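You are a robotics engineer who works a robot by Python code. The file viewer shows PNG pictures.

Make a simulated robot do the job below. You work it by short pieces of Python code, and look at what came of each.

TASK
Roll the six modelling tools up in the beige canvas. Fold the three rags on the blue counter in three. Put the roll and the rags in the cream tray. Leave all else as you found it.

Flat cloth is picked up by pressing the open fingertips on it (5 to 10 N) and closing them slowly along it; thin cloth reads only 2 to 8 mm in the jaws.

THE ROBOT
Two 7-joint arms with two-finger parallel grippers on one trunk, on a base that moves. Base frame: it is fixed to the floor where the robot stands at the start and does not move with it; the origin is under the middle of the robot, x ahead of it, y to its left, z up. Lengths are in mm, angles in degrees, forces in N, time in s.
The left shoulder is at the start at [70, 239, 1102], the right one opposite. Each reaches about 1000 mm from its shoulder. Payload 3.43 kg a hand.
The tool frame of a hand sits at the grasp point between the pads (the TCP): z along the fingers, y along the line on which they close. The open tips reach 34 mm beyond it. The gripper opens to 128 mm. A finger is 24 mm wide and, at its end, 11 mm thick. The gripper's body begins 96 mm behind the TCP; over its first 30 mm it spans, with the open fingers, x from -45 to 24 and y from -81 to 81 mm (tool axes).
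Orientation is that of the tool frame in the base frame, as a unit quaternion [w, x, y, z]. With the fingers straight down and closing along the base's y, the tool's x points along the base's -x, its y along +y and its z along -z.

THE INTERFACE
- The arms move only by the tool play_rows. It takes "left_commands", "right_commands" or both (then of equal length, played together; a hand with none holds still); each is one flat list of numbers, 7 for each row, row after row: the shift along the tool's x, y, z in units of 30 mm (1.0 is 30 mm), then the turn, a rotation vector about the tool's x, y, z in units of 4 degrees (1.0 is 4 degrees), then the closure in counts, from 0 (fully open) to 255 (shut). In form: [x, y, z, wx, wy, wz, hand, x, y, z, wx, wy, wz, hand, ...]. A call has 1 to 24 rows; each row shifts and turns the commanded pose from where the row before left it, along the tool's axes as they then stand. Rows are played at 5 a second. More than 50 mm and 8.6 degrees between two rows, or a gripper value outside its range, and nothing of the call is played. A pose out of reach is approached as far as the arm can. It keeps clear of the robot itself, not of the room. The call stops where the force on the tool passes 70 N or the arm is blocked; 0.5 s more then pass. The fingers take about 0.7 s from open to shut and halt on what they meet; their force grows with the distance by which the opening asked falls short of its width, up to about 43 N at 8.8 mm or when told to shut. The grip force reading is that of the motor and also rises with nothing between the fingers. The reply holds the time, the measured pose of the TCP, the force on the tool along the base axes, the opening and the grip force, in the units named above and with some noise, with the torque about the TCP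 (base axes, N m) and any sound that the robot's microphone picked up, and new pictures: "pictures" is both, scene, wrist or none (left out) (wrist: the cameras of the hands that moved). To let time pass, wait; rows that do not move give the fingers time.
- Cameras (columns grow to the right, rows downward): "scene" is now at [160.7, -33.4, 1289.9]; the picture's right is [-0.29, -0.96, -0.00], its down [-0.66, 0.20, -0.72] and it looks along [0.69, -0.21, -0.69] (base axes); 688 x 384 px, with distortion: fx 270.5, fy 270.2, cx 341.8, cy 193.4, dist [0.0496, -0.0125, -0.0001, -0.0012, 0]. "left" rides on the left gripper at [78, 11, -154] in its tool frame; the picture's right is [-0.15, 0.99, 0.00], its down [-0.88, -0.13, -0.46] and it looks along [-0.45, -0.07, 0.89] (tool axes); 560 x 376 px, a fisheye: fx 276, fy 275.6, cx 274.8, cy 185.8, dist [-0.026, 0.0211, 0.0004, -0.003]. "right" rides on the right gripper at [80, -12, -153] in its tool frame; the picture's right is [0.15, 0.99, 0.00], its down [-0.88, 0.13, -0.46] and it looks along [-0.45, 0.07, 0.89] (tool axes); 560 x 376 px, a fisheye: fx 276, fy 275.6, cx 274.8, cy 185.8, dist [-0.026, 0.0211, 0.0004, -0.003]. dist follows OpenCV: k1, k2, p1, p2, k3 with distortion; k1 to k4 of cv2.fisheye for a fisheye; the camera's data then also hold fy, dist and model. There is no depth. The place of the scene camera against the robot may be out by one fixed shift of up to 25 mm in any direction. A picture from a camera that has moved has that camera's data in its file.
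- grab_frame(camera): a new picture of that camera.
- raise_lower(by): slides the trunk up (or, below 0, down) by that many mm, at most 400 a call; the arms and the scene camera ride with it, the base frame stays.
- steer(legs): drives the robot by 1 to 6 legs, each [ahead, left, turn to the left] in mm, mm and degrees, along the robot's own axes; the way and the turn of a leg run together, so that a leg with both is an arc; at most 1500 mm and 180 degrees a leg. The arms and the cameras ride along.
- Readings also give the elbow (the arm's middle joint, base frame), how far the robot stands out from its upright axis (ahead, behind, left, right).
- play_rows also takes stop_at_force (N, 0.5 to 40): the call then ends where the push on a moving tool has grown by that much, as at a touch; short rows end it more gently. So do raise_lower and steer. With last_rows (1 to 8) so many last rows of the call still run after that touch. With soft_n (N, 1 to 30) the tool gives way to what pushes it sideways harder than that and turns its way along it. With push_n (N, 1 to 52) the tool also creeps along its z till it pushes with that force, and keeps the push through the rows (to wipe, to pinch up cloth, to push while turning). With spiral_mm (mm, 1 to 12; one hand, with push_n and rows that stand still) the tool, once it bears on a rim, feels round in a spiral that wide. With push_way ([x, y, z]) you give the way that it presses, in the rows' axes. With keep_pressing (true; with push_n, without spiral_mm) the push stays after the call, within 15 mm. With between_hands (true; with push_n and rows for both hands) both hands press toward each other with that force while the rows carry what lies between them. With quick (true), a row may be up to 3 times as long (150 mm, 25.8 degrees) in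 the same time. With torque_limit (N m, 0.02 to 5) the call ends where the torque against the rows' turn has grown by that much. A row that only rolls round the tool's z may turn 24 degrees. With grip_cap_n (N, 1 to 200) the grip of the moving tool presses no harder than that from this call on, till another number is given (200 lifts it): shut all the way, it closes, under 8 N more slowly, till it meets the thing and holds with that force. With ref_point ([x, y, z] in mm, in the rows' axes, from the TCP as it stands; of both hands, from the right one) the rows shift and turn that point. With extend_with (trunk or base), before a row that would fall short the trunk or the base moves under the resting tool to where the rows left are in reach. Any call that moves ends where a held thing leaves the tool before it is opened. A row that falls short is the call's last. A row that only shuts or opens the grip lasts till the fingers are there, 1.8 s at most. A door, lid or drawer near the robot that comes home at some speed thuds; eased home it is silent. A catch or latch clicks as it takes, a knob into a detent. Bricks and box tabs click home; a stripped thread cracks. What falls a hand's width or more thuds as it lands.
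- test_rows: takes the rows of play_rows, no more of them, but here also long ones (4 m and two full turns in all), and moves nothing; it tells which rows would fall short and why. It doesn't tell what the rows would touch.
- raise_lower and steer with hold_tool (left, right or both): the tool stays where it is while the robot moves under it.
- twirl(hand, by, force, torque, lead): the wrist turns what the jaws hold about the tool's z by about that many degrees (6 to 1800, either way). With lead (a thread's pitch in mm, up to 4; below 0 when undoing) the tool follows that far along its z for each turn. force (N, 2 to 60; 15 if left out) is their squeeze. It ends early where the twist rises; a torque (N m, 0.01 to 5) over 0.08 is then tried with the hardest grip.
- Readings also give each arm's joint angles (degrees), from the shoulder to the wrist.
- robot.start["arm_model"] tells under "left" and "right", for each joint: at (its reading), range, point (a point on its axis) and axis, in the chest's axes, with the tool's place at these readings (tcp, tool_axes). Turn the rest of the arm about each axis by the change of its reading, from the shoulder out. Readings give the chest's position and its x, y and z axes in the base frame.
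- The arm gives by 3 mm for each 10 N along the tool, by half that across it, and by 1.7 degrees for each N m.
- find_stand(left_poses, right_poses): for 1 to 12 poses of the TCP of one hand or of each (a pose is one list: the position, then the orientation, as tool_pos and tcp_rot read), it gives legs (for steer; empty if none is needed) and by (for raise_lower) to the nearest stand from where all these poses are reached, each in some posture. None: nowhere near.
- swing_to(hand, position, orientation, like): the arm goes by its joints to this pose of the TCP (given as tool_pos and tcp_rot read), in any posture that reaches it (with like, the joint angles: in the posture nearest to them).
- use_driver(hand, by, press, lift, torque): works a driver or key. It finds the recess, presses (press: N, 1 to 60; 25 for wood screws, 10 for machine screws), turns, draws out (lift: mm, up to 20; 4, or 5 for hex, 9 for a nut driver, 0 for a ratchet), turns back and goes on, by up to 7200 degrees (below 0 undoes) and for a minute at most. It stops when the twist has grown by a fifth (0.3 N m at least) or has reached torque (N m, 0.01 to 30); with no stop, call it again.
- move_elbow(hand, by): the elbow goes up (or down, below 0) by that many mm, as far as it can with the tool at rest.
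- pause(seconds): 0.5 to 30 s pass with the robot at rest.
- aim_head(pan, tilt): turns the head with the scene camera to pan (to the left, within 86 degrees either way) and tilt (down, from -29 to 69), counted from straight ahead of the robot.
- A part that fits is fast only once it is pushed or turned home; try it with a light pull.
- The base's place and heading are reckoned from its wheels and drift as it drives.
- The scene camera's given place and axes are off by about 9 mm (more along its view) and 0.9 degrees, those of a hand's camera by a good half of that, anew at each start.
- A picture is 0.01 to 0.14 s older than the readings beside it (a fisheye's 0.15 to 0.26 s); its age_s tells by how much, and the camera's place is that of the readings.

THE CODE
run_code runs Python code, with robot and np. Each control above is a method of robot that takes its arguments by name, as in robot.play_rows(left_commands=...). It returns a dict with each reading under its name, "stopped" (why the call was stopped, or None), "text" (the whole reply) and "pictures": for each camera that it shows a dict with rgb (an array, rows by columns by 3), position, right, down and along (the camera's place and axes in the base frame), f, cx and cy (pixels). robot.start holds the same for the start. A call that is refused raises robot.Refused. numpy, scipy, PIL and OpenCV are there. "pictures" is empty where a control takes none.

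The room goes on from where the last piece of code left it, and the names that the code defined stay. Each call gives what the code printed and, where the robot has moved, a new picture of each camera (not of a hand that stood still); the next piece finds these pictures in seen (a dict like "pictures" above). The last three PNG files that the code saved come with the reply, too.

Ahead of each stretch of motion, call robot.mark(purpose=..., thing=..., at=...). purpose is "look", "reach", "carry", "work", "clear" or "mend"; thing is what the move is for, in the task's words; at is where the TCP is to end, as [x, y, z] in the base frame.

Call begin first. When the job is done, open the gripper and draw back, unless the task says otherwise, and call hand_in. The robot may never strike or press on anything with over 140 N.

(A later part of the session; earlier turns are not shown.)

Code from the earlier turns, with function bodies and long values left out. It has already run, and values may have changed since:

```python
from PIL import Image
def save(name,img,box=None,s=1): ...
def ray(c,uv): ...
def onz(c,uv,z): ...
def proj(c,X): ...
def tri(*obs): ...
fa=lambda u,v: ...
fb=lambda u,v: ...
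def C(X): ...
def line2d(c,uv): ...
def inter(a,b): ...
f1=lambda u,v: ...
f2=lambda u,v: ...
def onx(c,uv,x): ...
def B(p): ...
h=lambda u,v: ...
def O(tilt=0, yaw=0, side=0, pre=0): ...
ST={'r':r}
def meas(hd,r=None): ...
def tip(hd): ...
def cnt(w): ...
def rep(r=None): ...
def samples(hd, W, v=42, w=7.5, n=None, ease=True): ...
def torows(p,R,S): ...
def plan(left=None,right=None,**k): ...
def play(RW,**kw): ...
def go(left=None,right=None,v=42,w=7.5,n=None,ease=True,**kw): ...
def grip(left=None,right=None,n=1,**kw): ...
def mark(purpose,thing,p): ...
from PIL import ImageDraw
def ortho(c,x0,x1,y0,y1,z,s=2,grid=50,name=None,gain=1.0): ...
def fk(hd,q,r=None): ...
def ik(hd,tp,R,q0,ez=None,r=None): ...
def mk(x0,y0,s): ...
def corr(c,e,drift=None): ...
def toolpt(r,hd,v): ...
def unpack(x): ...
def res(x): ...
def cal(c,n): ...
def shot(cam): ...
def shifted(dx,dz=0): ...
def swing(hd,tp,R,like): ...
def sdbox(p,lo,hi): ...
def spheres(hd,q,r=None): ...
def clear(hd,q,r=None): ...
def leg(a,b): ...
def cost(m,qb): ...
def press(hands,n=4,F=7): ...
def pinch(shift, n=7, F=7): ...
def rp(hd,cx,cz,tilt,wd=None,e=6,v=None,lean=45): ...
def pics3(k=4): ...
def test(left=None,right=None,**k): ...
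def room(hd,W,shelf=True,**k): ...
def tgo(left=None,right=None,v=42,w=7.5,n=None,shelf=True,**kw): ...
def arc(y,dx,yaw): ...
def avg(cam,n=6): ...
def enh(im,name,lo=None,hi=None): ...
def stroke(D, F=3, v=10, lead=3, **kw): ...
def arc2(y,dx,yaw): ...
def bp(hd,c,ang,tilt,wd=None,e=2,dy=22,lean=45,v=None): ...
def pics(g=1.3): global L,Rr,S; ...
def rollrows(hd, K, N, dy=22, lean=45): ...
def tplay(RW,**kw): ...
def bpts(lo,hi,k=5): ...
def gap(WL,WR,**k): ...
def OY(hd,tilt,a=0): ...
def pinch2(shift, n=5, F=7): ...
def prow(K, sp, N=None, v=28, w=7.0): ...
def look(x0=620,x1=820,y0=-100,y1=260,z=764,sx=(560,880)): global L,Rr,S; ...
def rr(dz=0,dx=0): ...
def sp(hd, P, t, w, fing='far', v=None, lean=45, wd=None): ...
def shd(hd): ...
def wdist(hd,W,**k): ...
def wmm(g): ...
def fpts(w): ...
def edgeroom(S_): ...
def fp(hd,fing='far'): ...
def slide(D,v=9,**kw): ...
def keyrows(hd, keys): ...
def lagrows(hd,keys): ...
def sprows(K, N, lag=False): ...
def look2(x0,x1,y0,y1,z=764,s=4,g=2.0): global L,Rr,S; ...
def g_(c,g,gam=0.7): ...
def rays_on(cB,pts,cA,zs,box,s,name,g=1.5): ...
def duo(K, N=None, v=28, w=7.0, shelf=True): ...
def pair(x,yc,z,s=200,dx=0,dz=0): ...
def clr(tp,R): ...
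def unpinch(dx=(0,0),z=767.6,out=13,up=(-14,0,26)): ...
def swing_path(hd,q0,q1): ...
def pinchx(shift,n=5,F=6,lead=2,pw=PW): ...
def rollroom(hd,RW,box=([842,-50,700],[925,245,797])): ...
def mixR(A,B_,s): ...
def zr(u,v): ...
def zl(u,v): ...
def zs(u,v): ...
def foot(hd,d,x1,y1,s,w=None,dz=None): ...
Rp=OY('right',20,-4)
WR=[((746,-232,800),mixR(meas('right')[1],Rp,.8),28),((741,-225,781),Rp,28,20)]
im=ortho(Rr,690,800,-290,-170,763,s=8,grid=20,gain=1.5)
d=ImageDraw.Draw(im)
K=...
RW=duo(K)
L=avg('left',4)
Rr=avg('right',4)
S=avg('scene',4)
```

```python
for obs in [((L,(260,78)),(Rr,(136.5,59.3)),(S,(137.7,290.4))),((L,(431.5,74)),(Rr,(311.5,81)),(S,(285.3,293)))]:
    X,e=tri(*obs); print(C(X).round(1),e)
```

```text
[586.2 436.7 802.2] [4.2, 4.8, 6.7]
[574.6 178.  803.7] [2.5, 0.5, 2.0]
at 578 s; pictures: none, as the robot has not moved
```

```python
K=[(*pair(524,332,965,203,2,0),-8,22),(*pair(524,334,918,203,4,0),-8,22),(*pair(588,334,888,203,4,0),7,22),(*pair(668,334,836,203,4,0),22,24),(*pair(738,334,802,203,4,0),33,20)]
RW=duo(K)
mark('work','pink rag',(738,334,802))
tplay(RW); rep()
L=avg('left',3);Rr=avg('right',3);S=avg('scene',4)
enh(ortho(L,560,820,160,500,763,s=3,grid=20,gain=1.5),'a.png');enh(ortho(Rr,560,820,160,500,763,s=3,grid=20,gain=1.5),'b.png');enh(ortho(S,540,820,140,500,763,s=3,grid=20),'c.png')
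```

```text
left shelf 67 edge (np.float64(35.0), 125) wrist dist 346
right shelf 63 edge (np.float64(35.0), 125) wrist dist 513
17 rows; gap 41 spacing 203 203
t 581.6 stopped: None
  left tip [736.2 435.3 802.5] z [ 0.54 -0.   -0.84] y [ 0.   -1.    0.01] F [-1.2  0.6  0.1] open 3.5 gf 33.6 elb [ 396.  713. 1055.] q [85, 73, -92, 134, -126, 72, 67]
  right tip [739.7 232.5 801.7] z [ 0.54 -0.   -0.84] y [ 0. -1.  0.] F [0.1 2.2 0.9] open 2.3 gf 19.0 elb [ 647.  -73. 1169.] q [105, -8, -111, 104, -112, 78, 118]
  >> ["left joints allow a turn about the tool's z of: [250.0, -110.0]", "right joints allow a turn about the tool's z of: [80.0, -240.0]"]
at 582 s; pictures: scene, right, left, a.png, b.png, c.png
```

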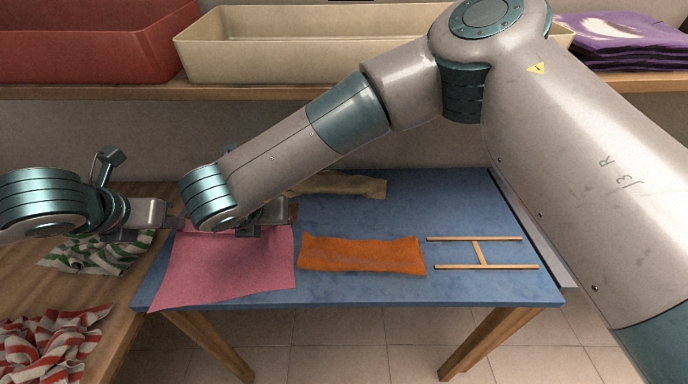

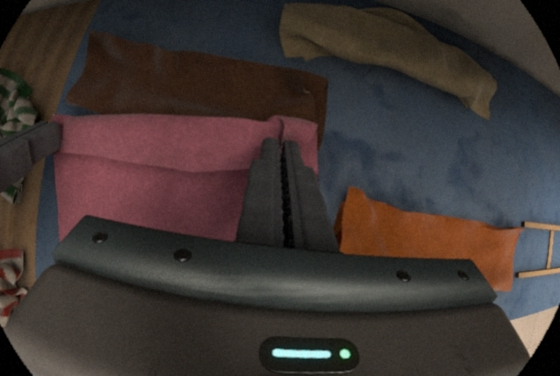

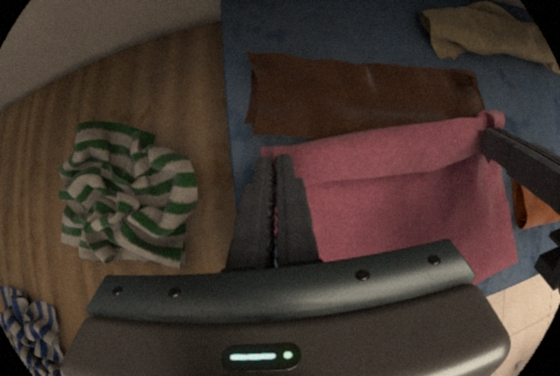

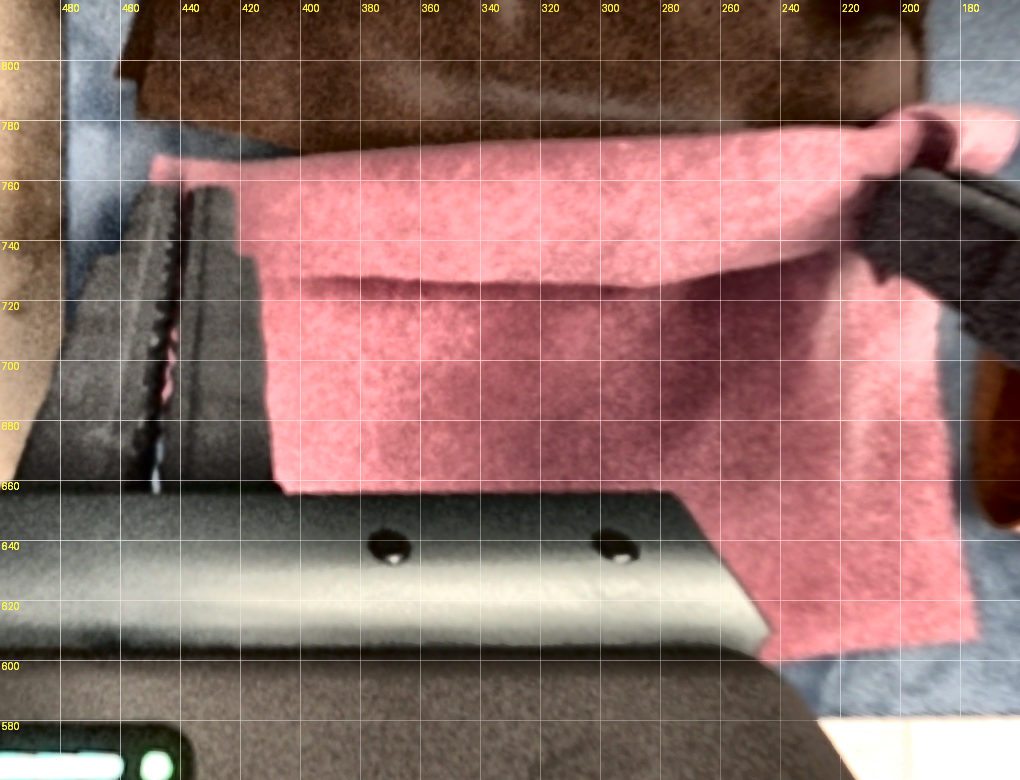

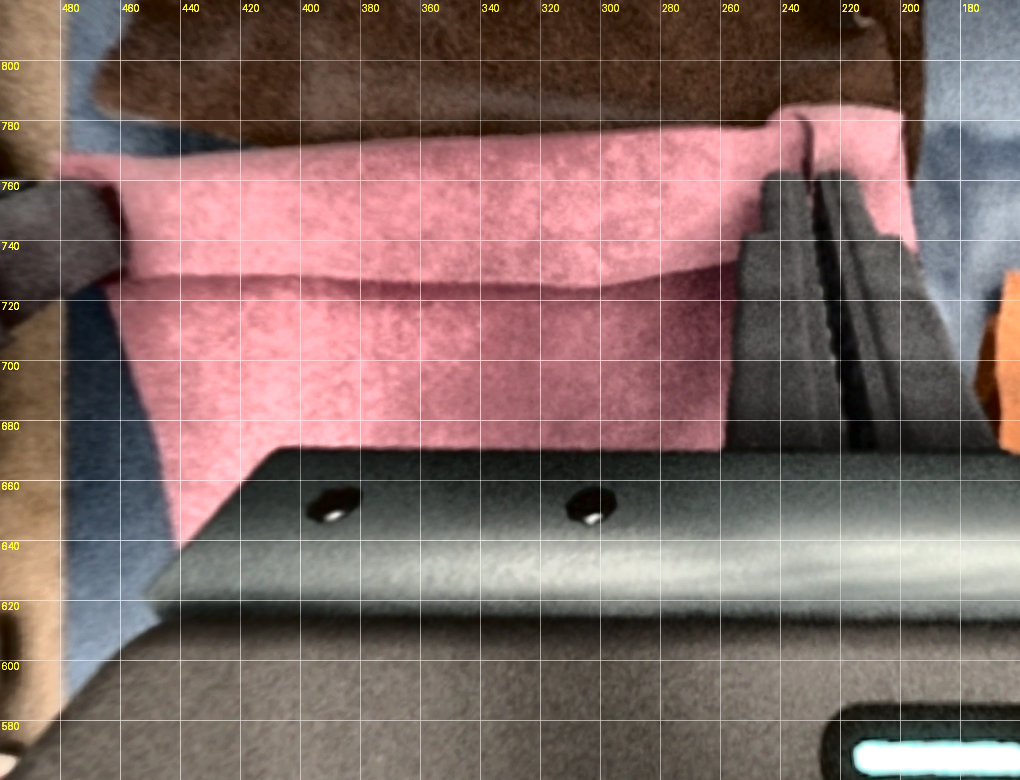

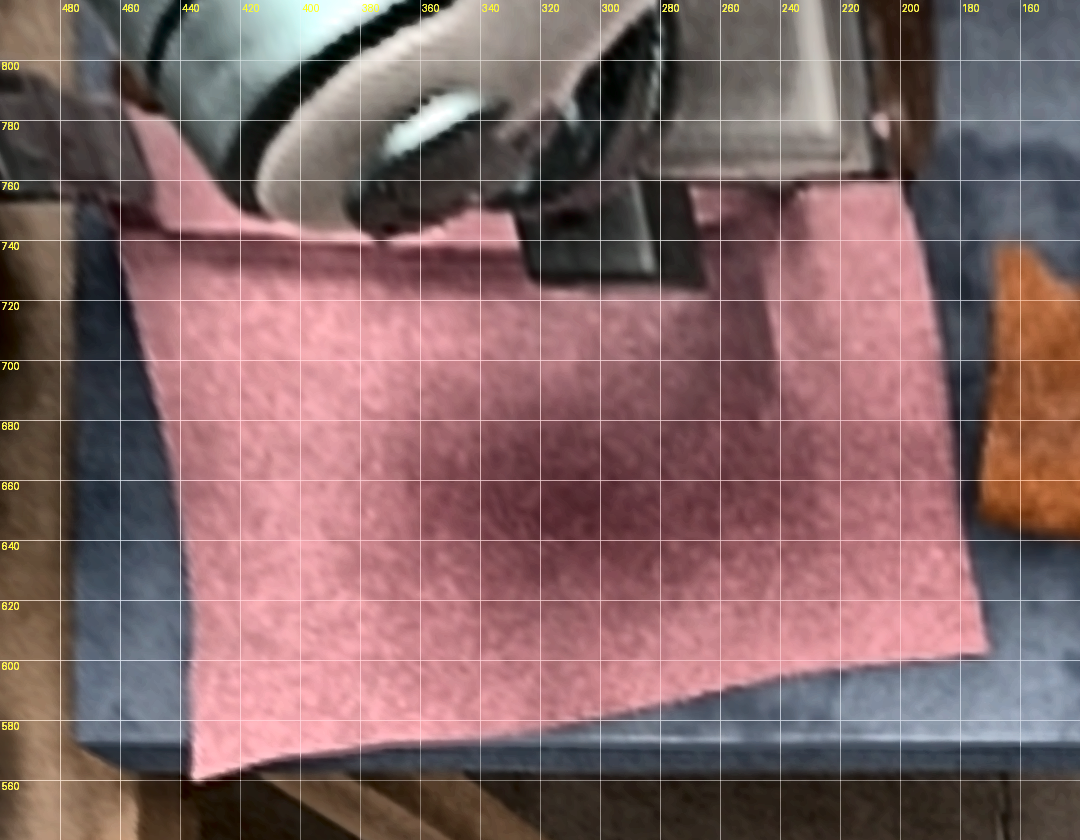

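```python
K=[((768,434,800),(738,234,801),34,11),((738,434,796),(726,233,795),30,15),((698,434,777),(706,232,776),25,14)]
RW=duo(K)
mark('work','pink rag',(702,333,777))
tplay(RW); rep()
L=avg('left',3);Rr=avg('right',3);S=avg('scene',4)
enh(ortho(L,560,820,160,500,765,s=3,grid=20,gain=1.5),'a.png');enh(ortho(Rr,560,820,160,500,765,s=3,grid=20,gain=1.5),'b.png');enh(ortho(S,540,820,140,500,763,s=3,grid=20),'c.png')
```

```text
left shelf 43 edge (np.float64(11.4), 115) wrist dist 367
right shelf 64 edge (np.float64(10.4), 114) wrist dist 529
10 rows; gap 38 spacing 201 202
t 584.1 stopped: None
  left tip [698.4 434.  777.3] z [ 0.42  0.   -0.91] y [ 0. -1. -0.] F [-0.9  0.2 -0.1] open 3.5 gf 33.7 elb [ 396.  713. 1054.] q [85, 73, -93, 135, -120, 75, 66]
  right tip [706.3 232.1 775.9] z [ 0.43 -0.   -0.9 ] y [ 0. -1.  0.] F [0.3 1.9 1.1] open 2.3 gf 19.4 elb [ 653.  -77. 1149.] q [102, -8, -109, 104, -107, 77, 116]
  >> ["left joints allow a turn about the tool's z of: [240.0, -110.0]", "right joints allow a turn about the tool's z of: [80.0, -290.0]"]
at 584 s; pictures: scene, right, left, a.png, b.png, c.png
```

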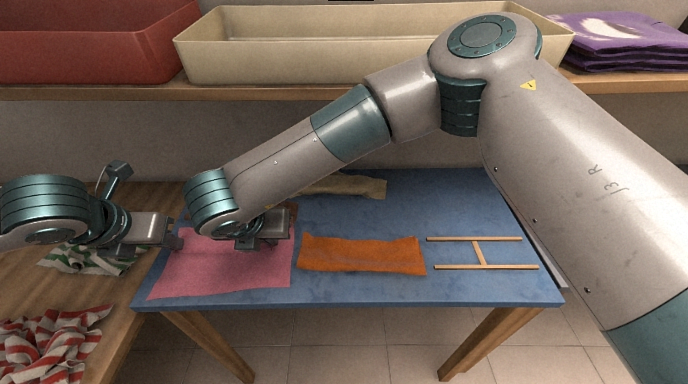

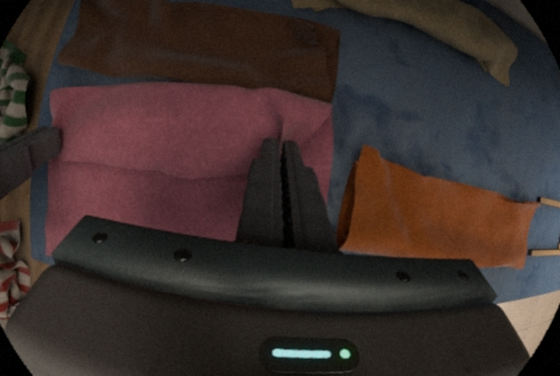

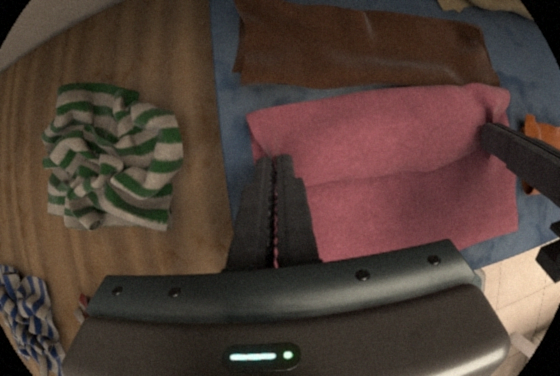

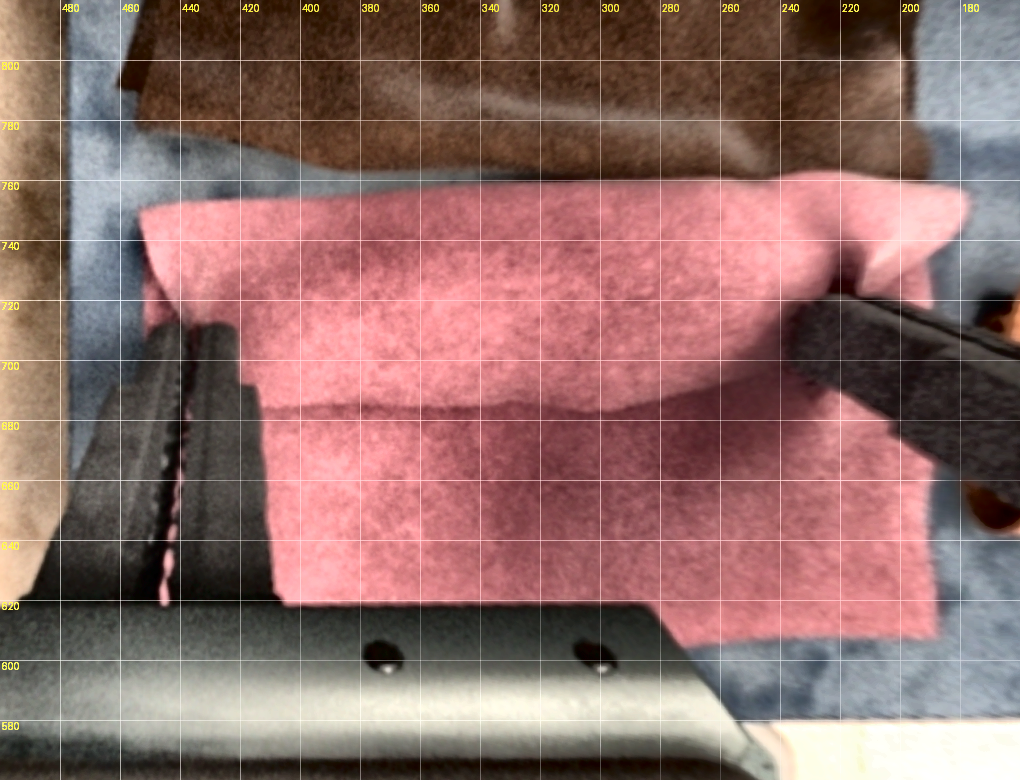

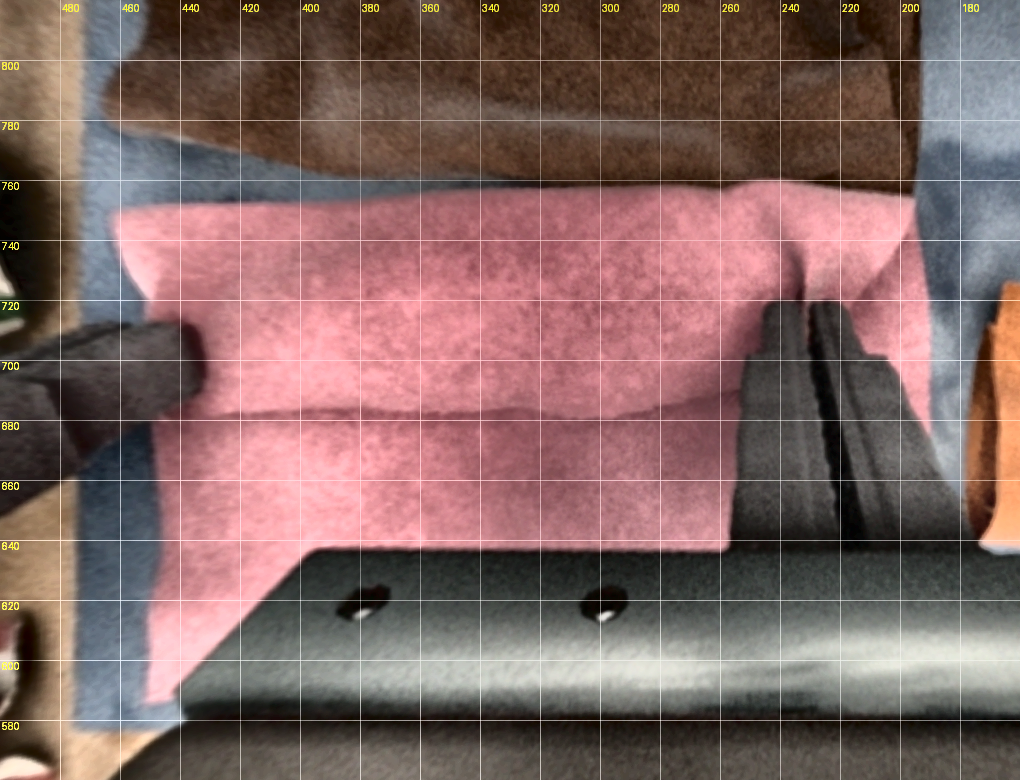

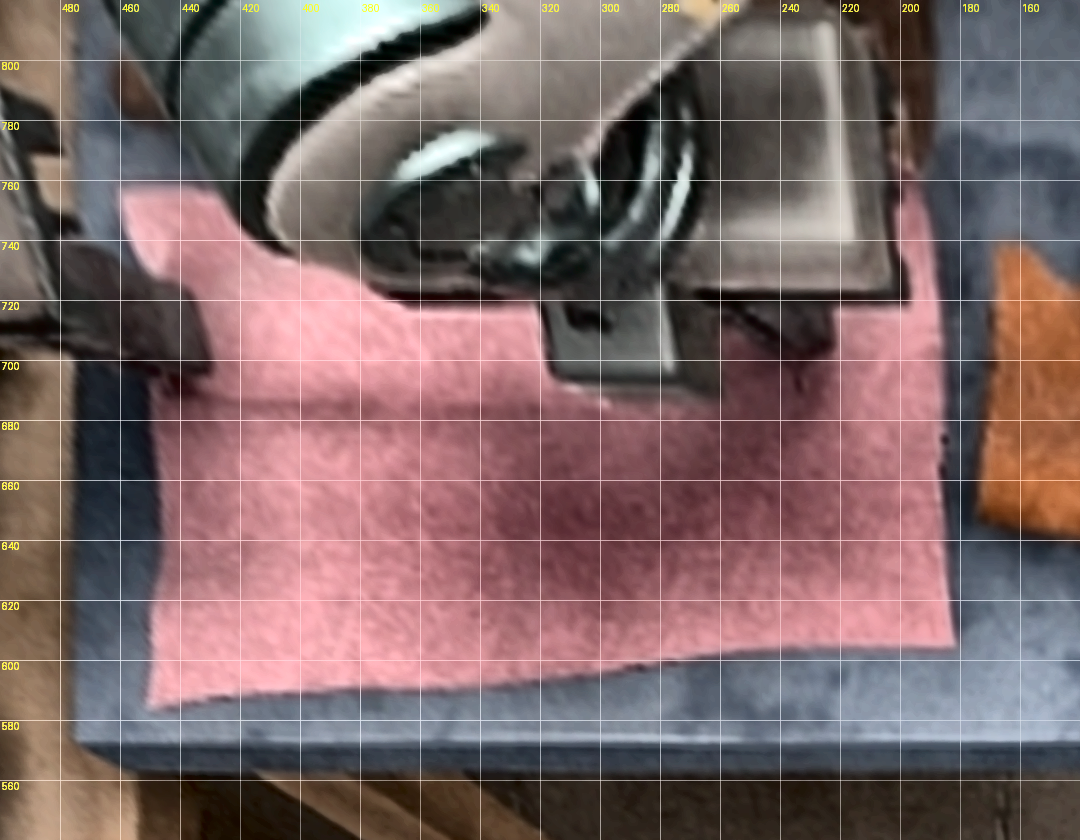

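```python
def unpinch(d=((0,0),(0,0)),z=767.2,out=13,up=(-14,0,26)):
    RW={}
    for i,hd in enumerate(('left','right')):
        s=1 if hd=='left' else -1; p,R=meas(hd); t0=p+R.apply([0,0,34]); a=np.array([t0[0]+d[i][0],t0[1]+d[i][1],z]); o=np.array([0,s*out,0]); u=np.array(up,float)
        keys=[((t0+a)/2+[0,0,3],R,0),(a+[0,0,4],R,0),(a,R,0),(a+o*.25,R,9),(a+o*.5,R,15),(a+o*.75,R,22),(a+o,R,28),(a+o+u*.35*[0.3,1,1],R,28),(a+o+u,R,28)]
        rw=lagrows(hd,keys); rw[:4,6]=255; RW[hd]=rw
    return RW
RW=unpinch(((-12,-9),(0,-10)))
mark('work','pink rag',(696,324,767))
tplay(RW); rep()
L=avg('left',3);Rr=avg('right',3);S=avg('scene',4)
enh(ortho(L,560,820,160,500,765,s=3,grid=20,gain=1.5),'a.png');enh(ortho(Rr,560,820,160,500,765,s=3,grid=20,gain=1.5),'b.png');enh(ortho(S,540,820,140,500,763,s=3,grid=20),'c.png')
```

```text
left edge room (np.float64(1.5), 105)
right edge room (np.float64(1.5), 105)
t 586.6 stopped: None
  left tip [672.  438.4 793. ] z [ 0.43  0.   -0.91] y [-0. -1. -0.] F [-0.8  1.7 -0.3] open 28.1 gf 0.0 elb [ 374.  721. 1059.] q [85, 76, -91, 139, -118, 77, 66]
  right tip [692.9 208.8 793.3] z [ 0.42  0.   -0.91] y [ 0. -1. -0.] F [0.2 1.5 0.9] open 28.1 gf 0.1 elb [ 653.  -98. 1167.] q [104, -5, -108, 109, -106, 77, 118]
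  >> ["left joints allow a turn about the tool's z of: [240.0, -100.0]", "right joints allow a turn about the tool's z of: [70.0, -290.0]"]
at 587 s; pictures: scene, right, left, a.png, b.png, c.png
```

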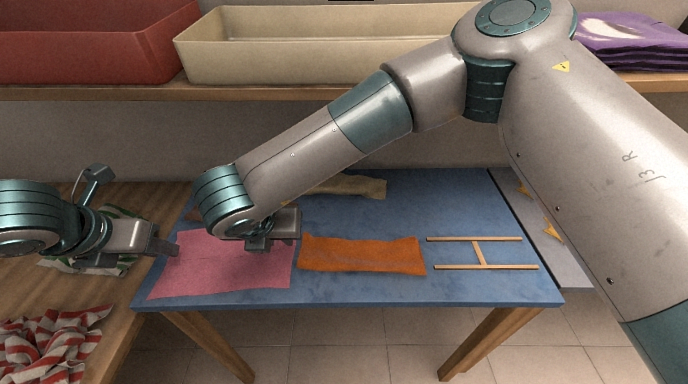

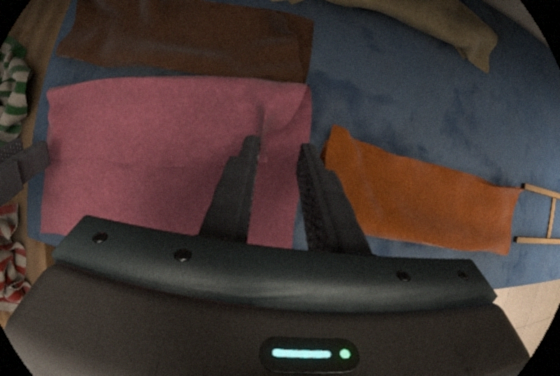

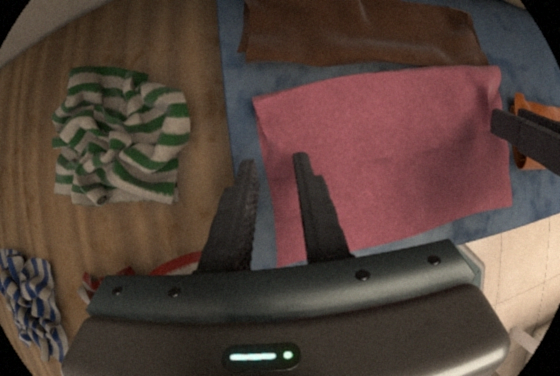

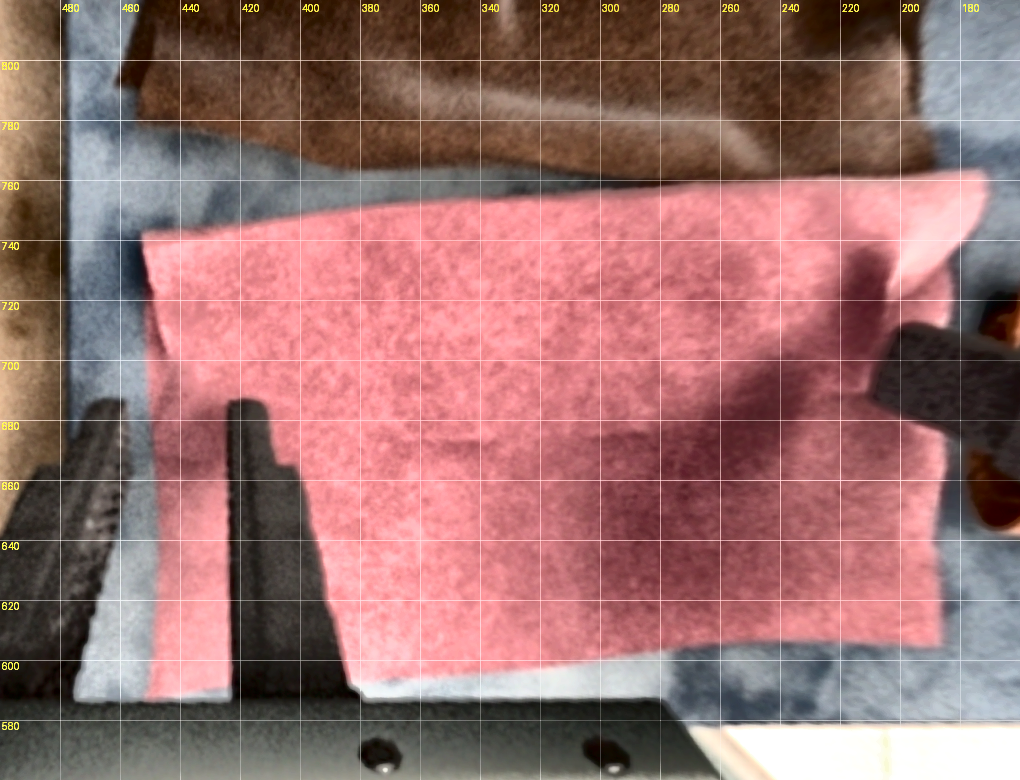

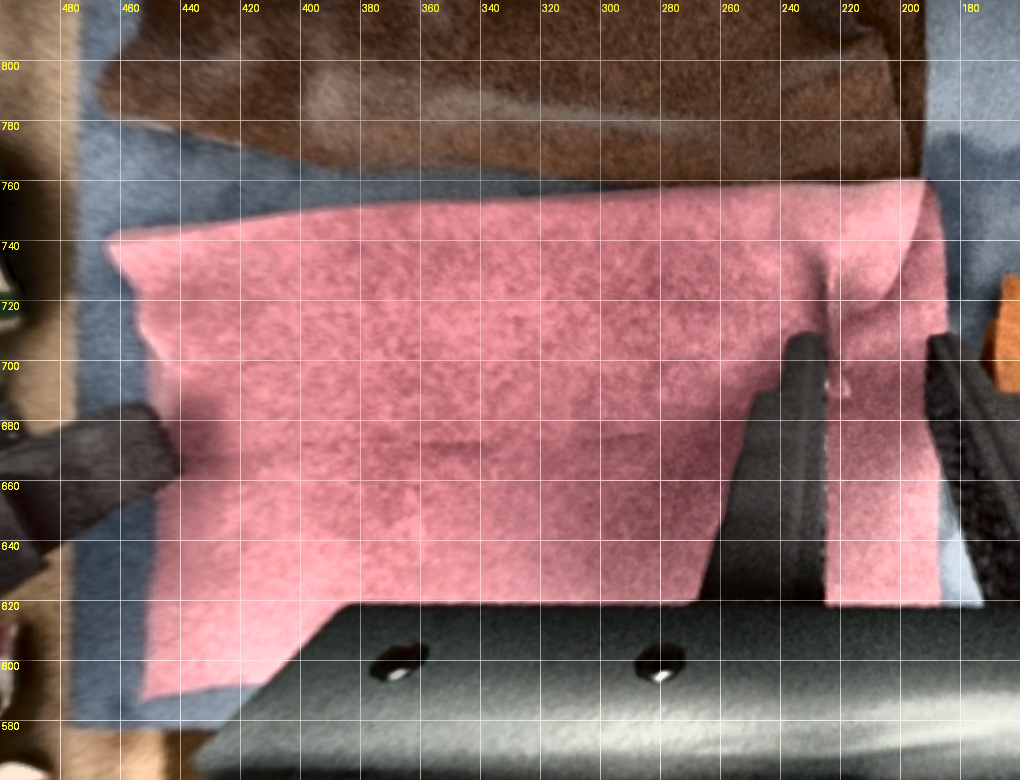

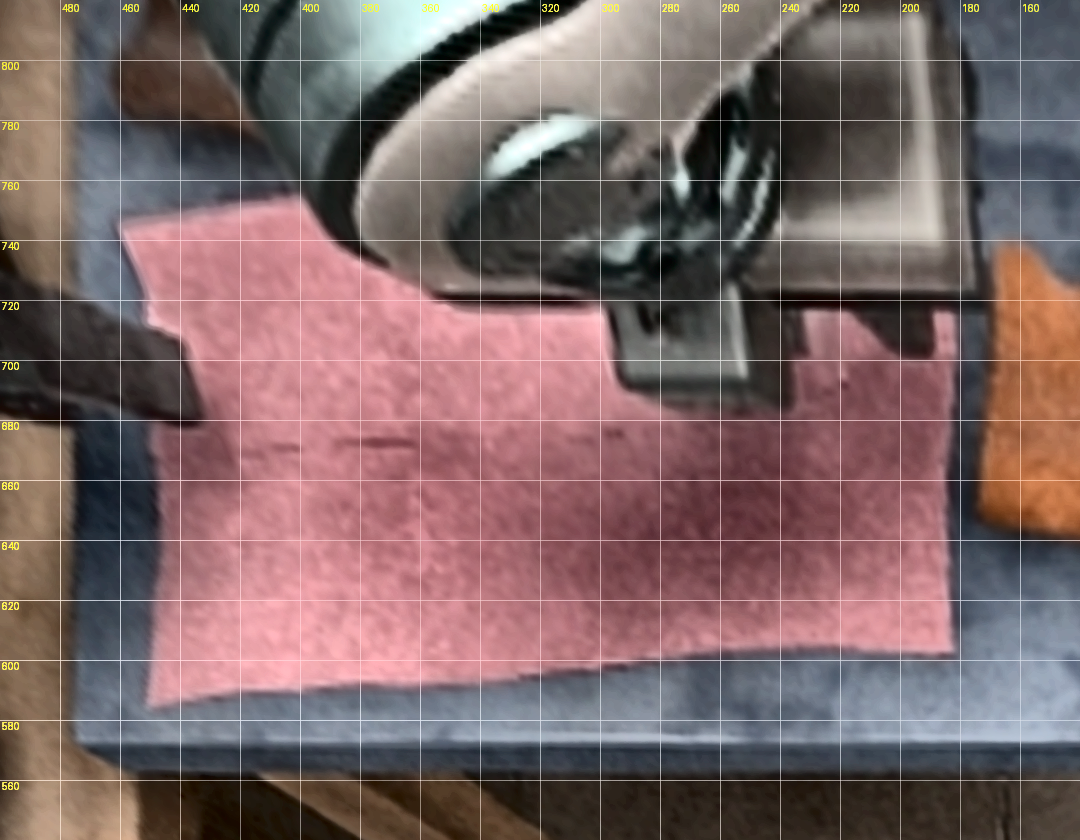

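```python
L=avg('left',8);Rr=avg('right',10)
enh(Image.fromarray(g_(Rr,1.9,1.0)).crop((220,65,330,200)).resize((880,1080),Image.BICUBIC),'a.png')
enh(Image.fromarray(g_(L,1.9,1.0)).crop((430,55,540,180)).resize((880,1000),Image.BICUBIC),'b.png')
```

```text
at 587 s; pictures: a.png, b.png
```

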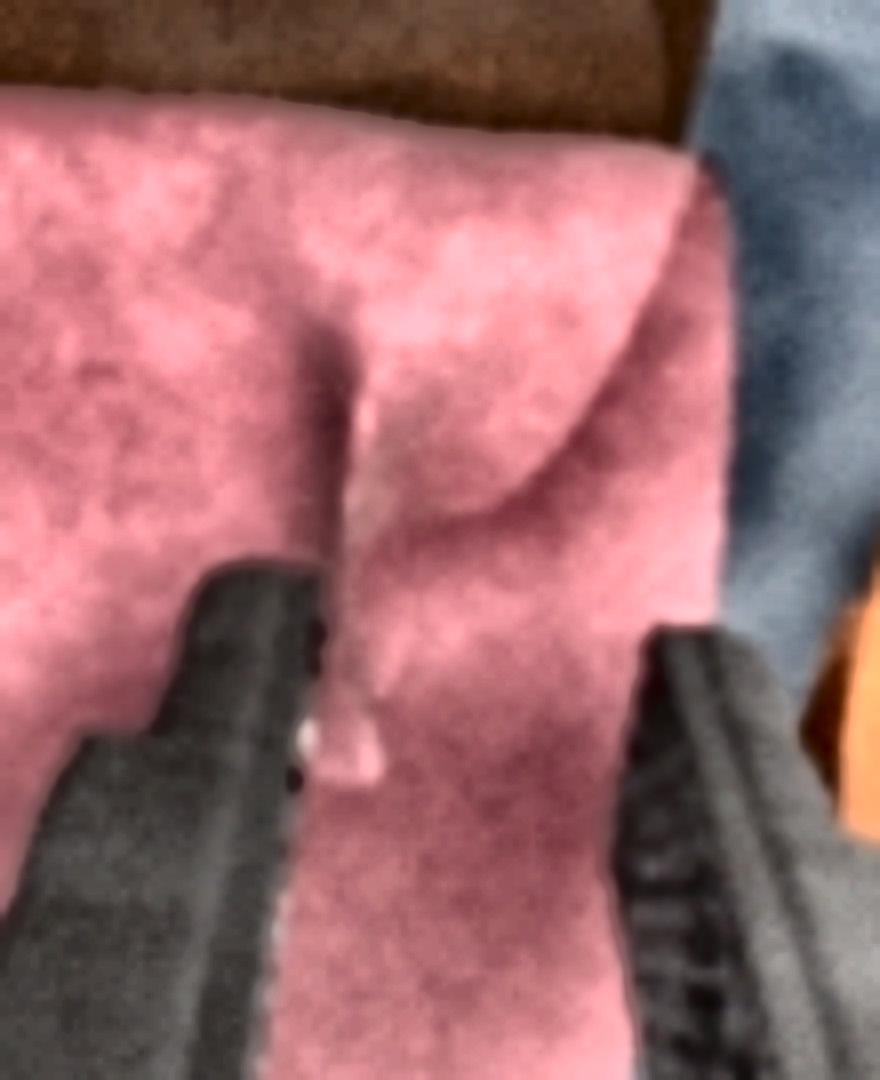

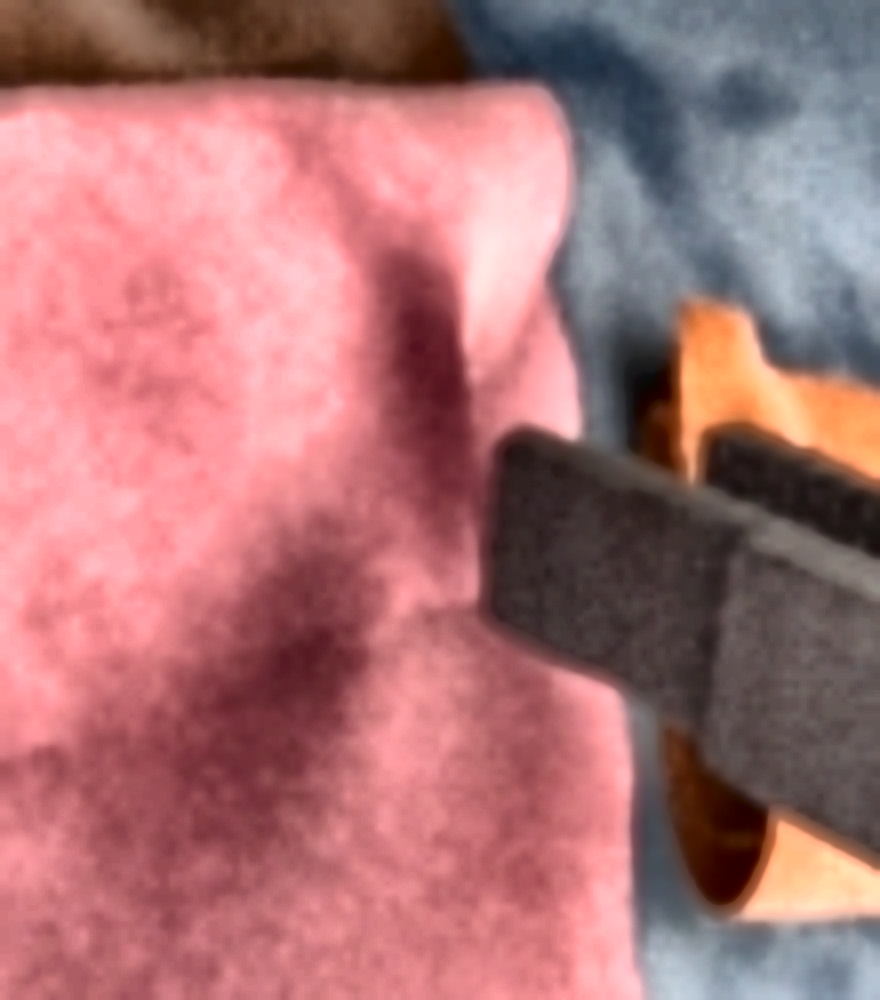

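```python
q0=np.array(ST['r']['right_joint angles'],float)
pR,RR_,_=sp('right',(611.5,193,781),0,28,'near',lean=30)
q1,e,el,wr=ik('right',pR,RR_,[75,19,-78,115,-99,63,5.],965); print(q1,e,el,wr); swing_path('right',q0,q1)
pL,RL_,_=sp('left',(594,445,781),0,28,'near',lean=30)
WL=[((640,442,803),mixR(meas('left')[1],RL_,.45),28),(pL,RL_,28)]
print(room('left',WL),wdist('left',WL),gap(WL,None),test(WL,None))
```

```text
[  74.   18.  -81.  119. -106.   71.    9.] 0.0 [ 642. -266.  965.] [ 625.   67. 1020.]
[[ 690  211  796  652  -93 1168  574  210 1040  894   82]
 [ 676  215  790  659 -109 1148  577  201 1041  893   78]
 [ 665  218  785  664 -126 1127  582  190 1041  893   77]
 [ 654  221  782  667 -143 1106  586  178 1040  892   79]
 [ 645  222  781  669 -160 1085  592  166 1039  889   81]
 [ 638  223  780  668 -178 1064  597  152 1037  885   85]
 [ 632  222  780  667 -195 1043  603  137 1035  881   89]
 [ 628  219  781  663 -212 1022  608  122 1031  878   91]
 [ 625  216  781  658 -229 1001  614  105 1027  875   86]
 [ 623  210  782  651 -246  981  619   88 1022  873   82]
 [ 623  204  782  642 -263  962  623   70 1017  873   80]]
[ 93. 268. 105.] 342 71 True
at 587 s; pictures: scene
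```

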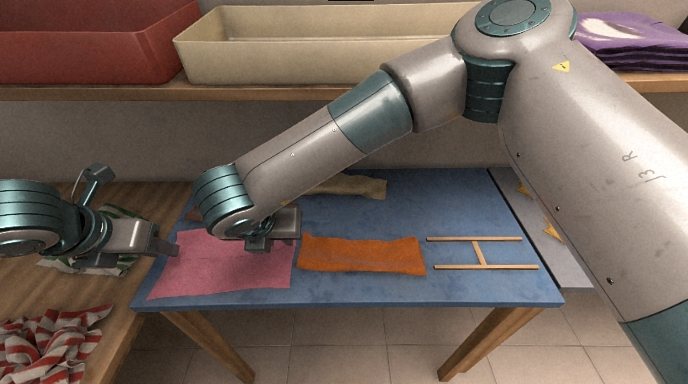

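```python
pR,RR_,_=sp('right',(611.5,193,792),0,28,'near',lean=30)
mark('reach','pink rag',pL)
tgo(WL,None,w=8.2)
mark('reach','pink rag',pR)
swing('right',pR,RR_,q1); rep()
L=avg('left',4);Rr=avg('right',4)
im=ortho(L,560,700,380,490,763,s=7,grid=20,gain=1.5); d=ImageDraw.Draw(im); foot('left',d,700,490,7); im.save('a.png')
im=ortho(Rr,570,770,150,270,763,s=5.5,grid=20,gain=1.5); d=ImageDraw.Draw(im); foot('right',d,770,270,5.5); im.save('b.png')
```

```text
t 593.0 stopped: None
  left tip [608.1 434.9 786.8] z [ 0.   -0.5  -0.87] y [-1. -0.  0.] F [-0.7  2.   0.3] open 28.1 gf 0.0 elb [ 314.  736. 1063.] q [86, 84, -94, 120, -68, 67, -61]
  right tip [625.5 202.2 797.4] z [-0.    0.5  -0.87] y [ 1.  0. -0.] F [0.  2.2 0.8] open 28.1 gf 0.1 elb [ 645. -264.  966.] q [75, 18, -79, 119, -105, 73, 10]
at 593 s; pictures: scene, right, left, a.png, b.png
```

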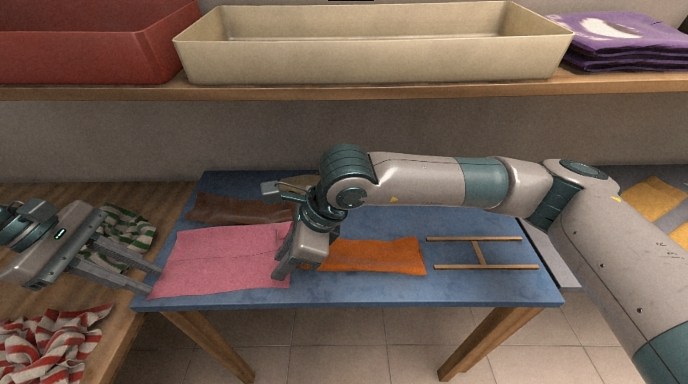

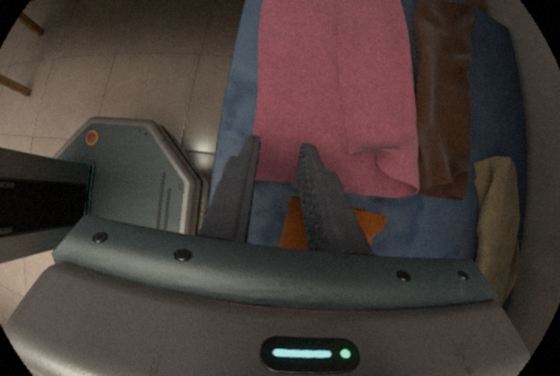

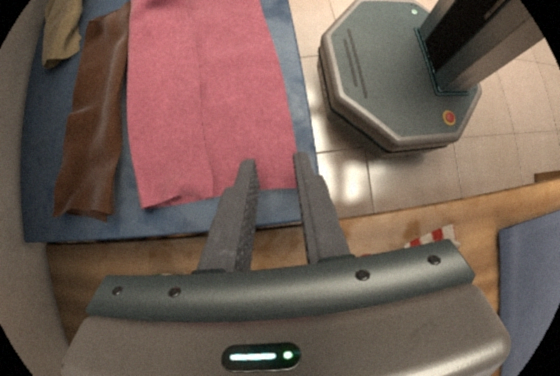

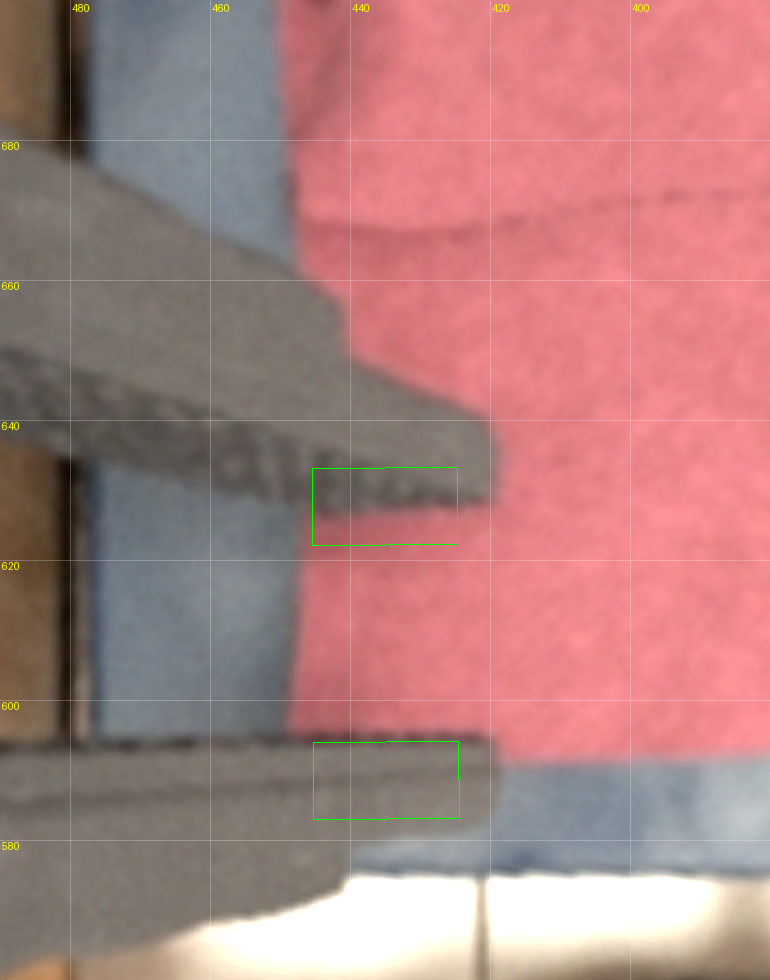

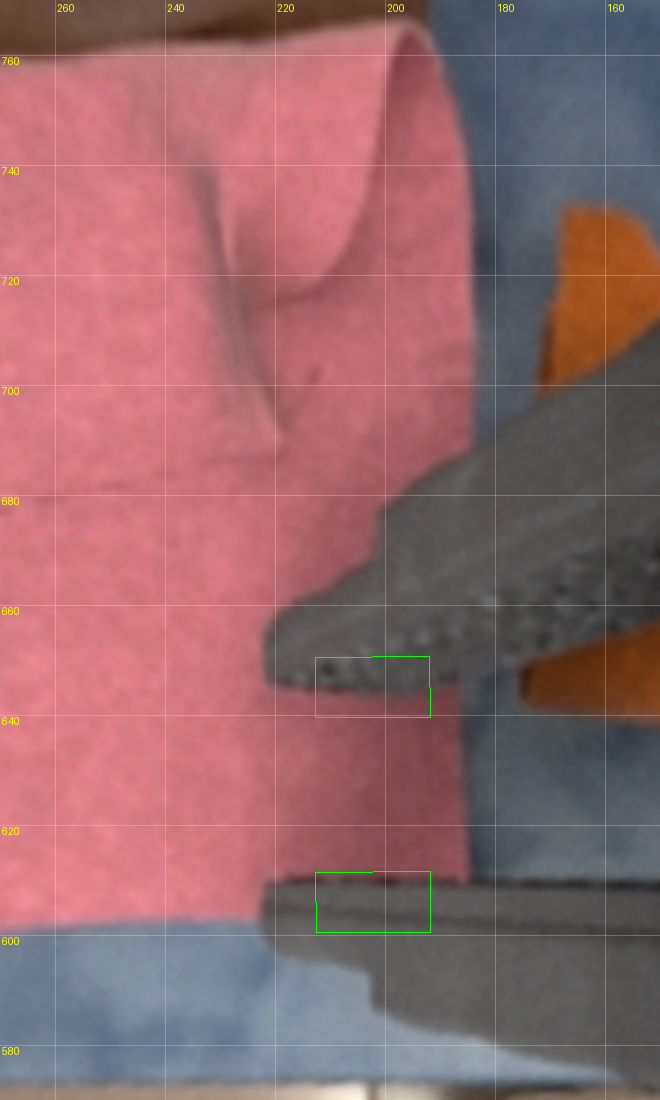

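```python
mark('reach','pink rag',(616,317,767))
tgo([sp('left',(595.5,441.5,761.9),0,28,'near',lean=30)],[sp('right',(609.5,192,761.8),0,28,'near',lean=30)],v=11); rep()
pw=[-.5,0,.866]
mark('work','pink rag',(616,317,767))
pinchx({'left':(4,0,0),'right':(4,0,0)},lead=3,F=7,n=5,pw=pw); rep()
L=avg('left',3);Rr=avg('right',3);S=avg('scene',3)
enh(ortho(L,570,780,280,480,763,s=5,grid=20,gain=1.3),'a.png');enh(ortho(Rr,570,780,160,360,763,s=5,grid=20,gain=1.5),'b.png');enh(ortho(S,560,800,140,500,763,s=3.5,grid=20),'c.png')
```

```text
t 594.4 stopped: None
  left tip [609.4 432.4 767.6] z [-0.   -0.5  -0.87] y [-1.  0.  0.] F [0.9 1.7 1.1] open 28.1 gf 0.1 elb [ 320.  735. 1060.] q [84, 83, -95, 119, -70, 65, -62]
  right tip [623.7 201.6 767.8] z [ 0.    0.5  -0.86] y [1. 0. 0.] F [0.5 1.8 2.5] open 28.1 gf 0.1 elb [ 638. -268.  945.] q [72, 18, -81, 120, -108, 71, 9]
  >> ["left joints allow a turn about the tool's z of: [110.0, -230.0]", "right joints allow a turn about the tool's z of: [180.0, -190.0]"]
STOP stopped in row 8 (left hand): the held thing left the tool; the commanded pose is now the measured one
t 596.9 stopped: stopped in row 8 (left hand): the held thing left the tool; the commanded pose is now the measured one
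  left tip [611.9 431.5 767.7] z [-0.01 -0.5  -0.87] y [-1.    0.    0.01] F [0.3 0.7 1.8] open 8.2 gf 0.2 elb [ 322.  735. 1059.] q [84, 83, -95, 119, -69, 65, -62]
  right tip [626.  201.1 767.9] z [-0.    0.51 -0.86] y [ 1. -0. -0.] F [-0.   2.4  2.6] open 7.4 gf 0.0 elb [ 638. -269.  944.] q [72, 18, -81, 119, -108, 71, 8]
  >> ["left joints allow a turn about the tool's z of: [110.0, -230.0]", "right joints allow a turn about the tool's z of: [180.0, -190.0]", 'stopped in row 8 (left hand): the held thing left the tool; the commanded pose is now the measured one']
at 597 s; pictures: scene, right, left, a.png, b.png, c.png
```

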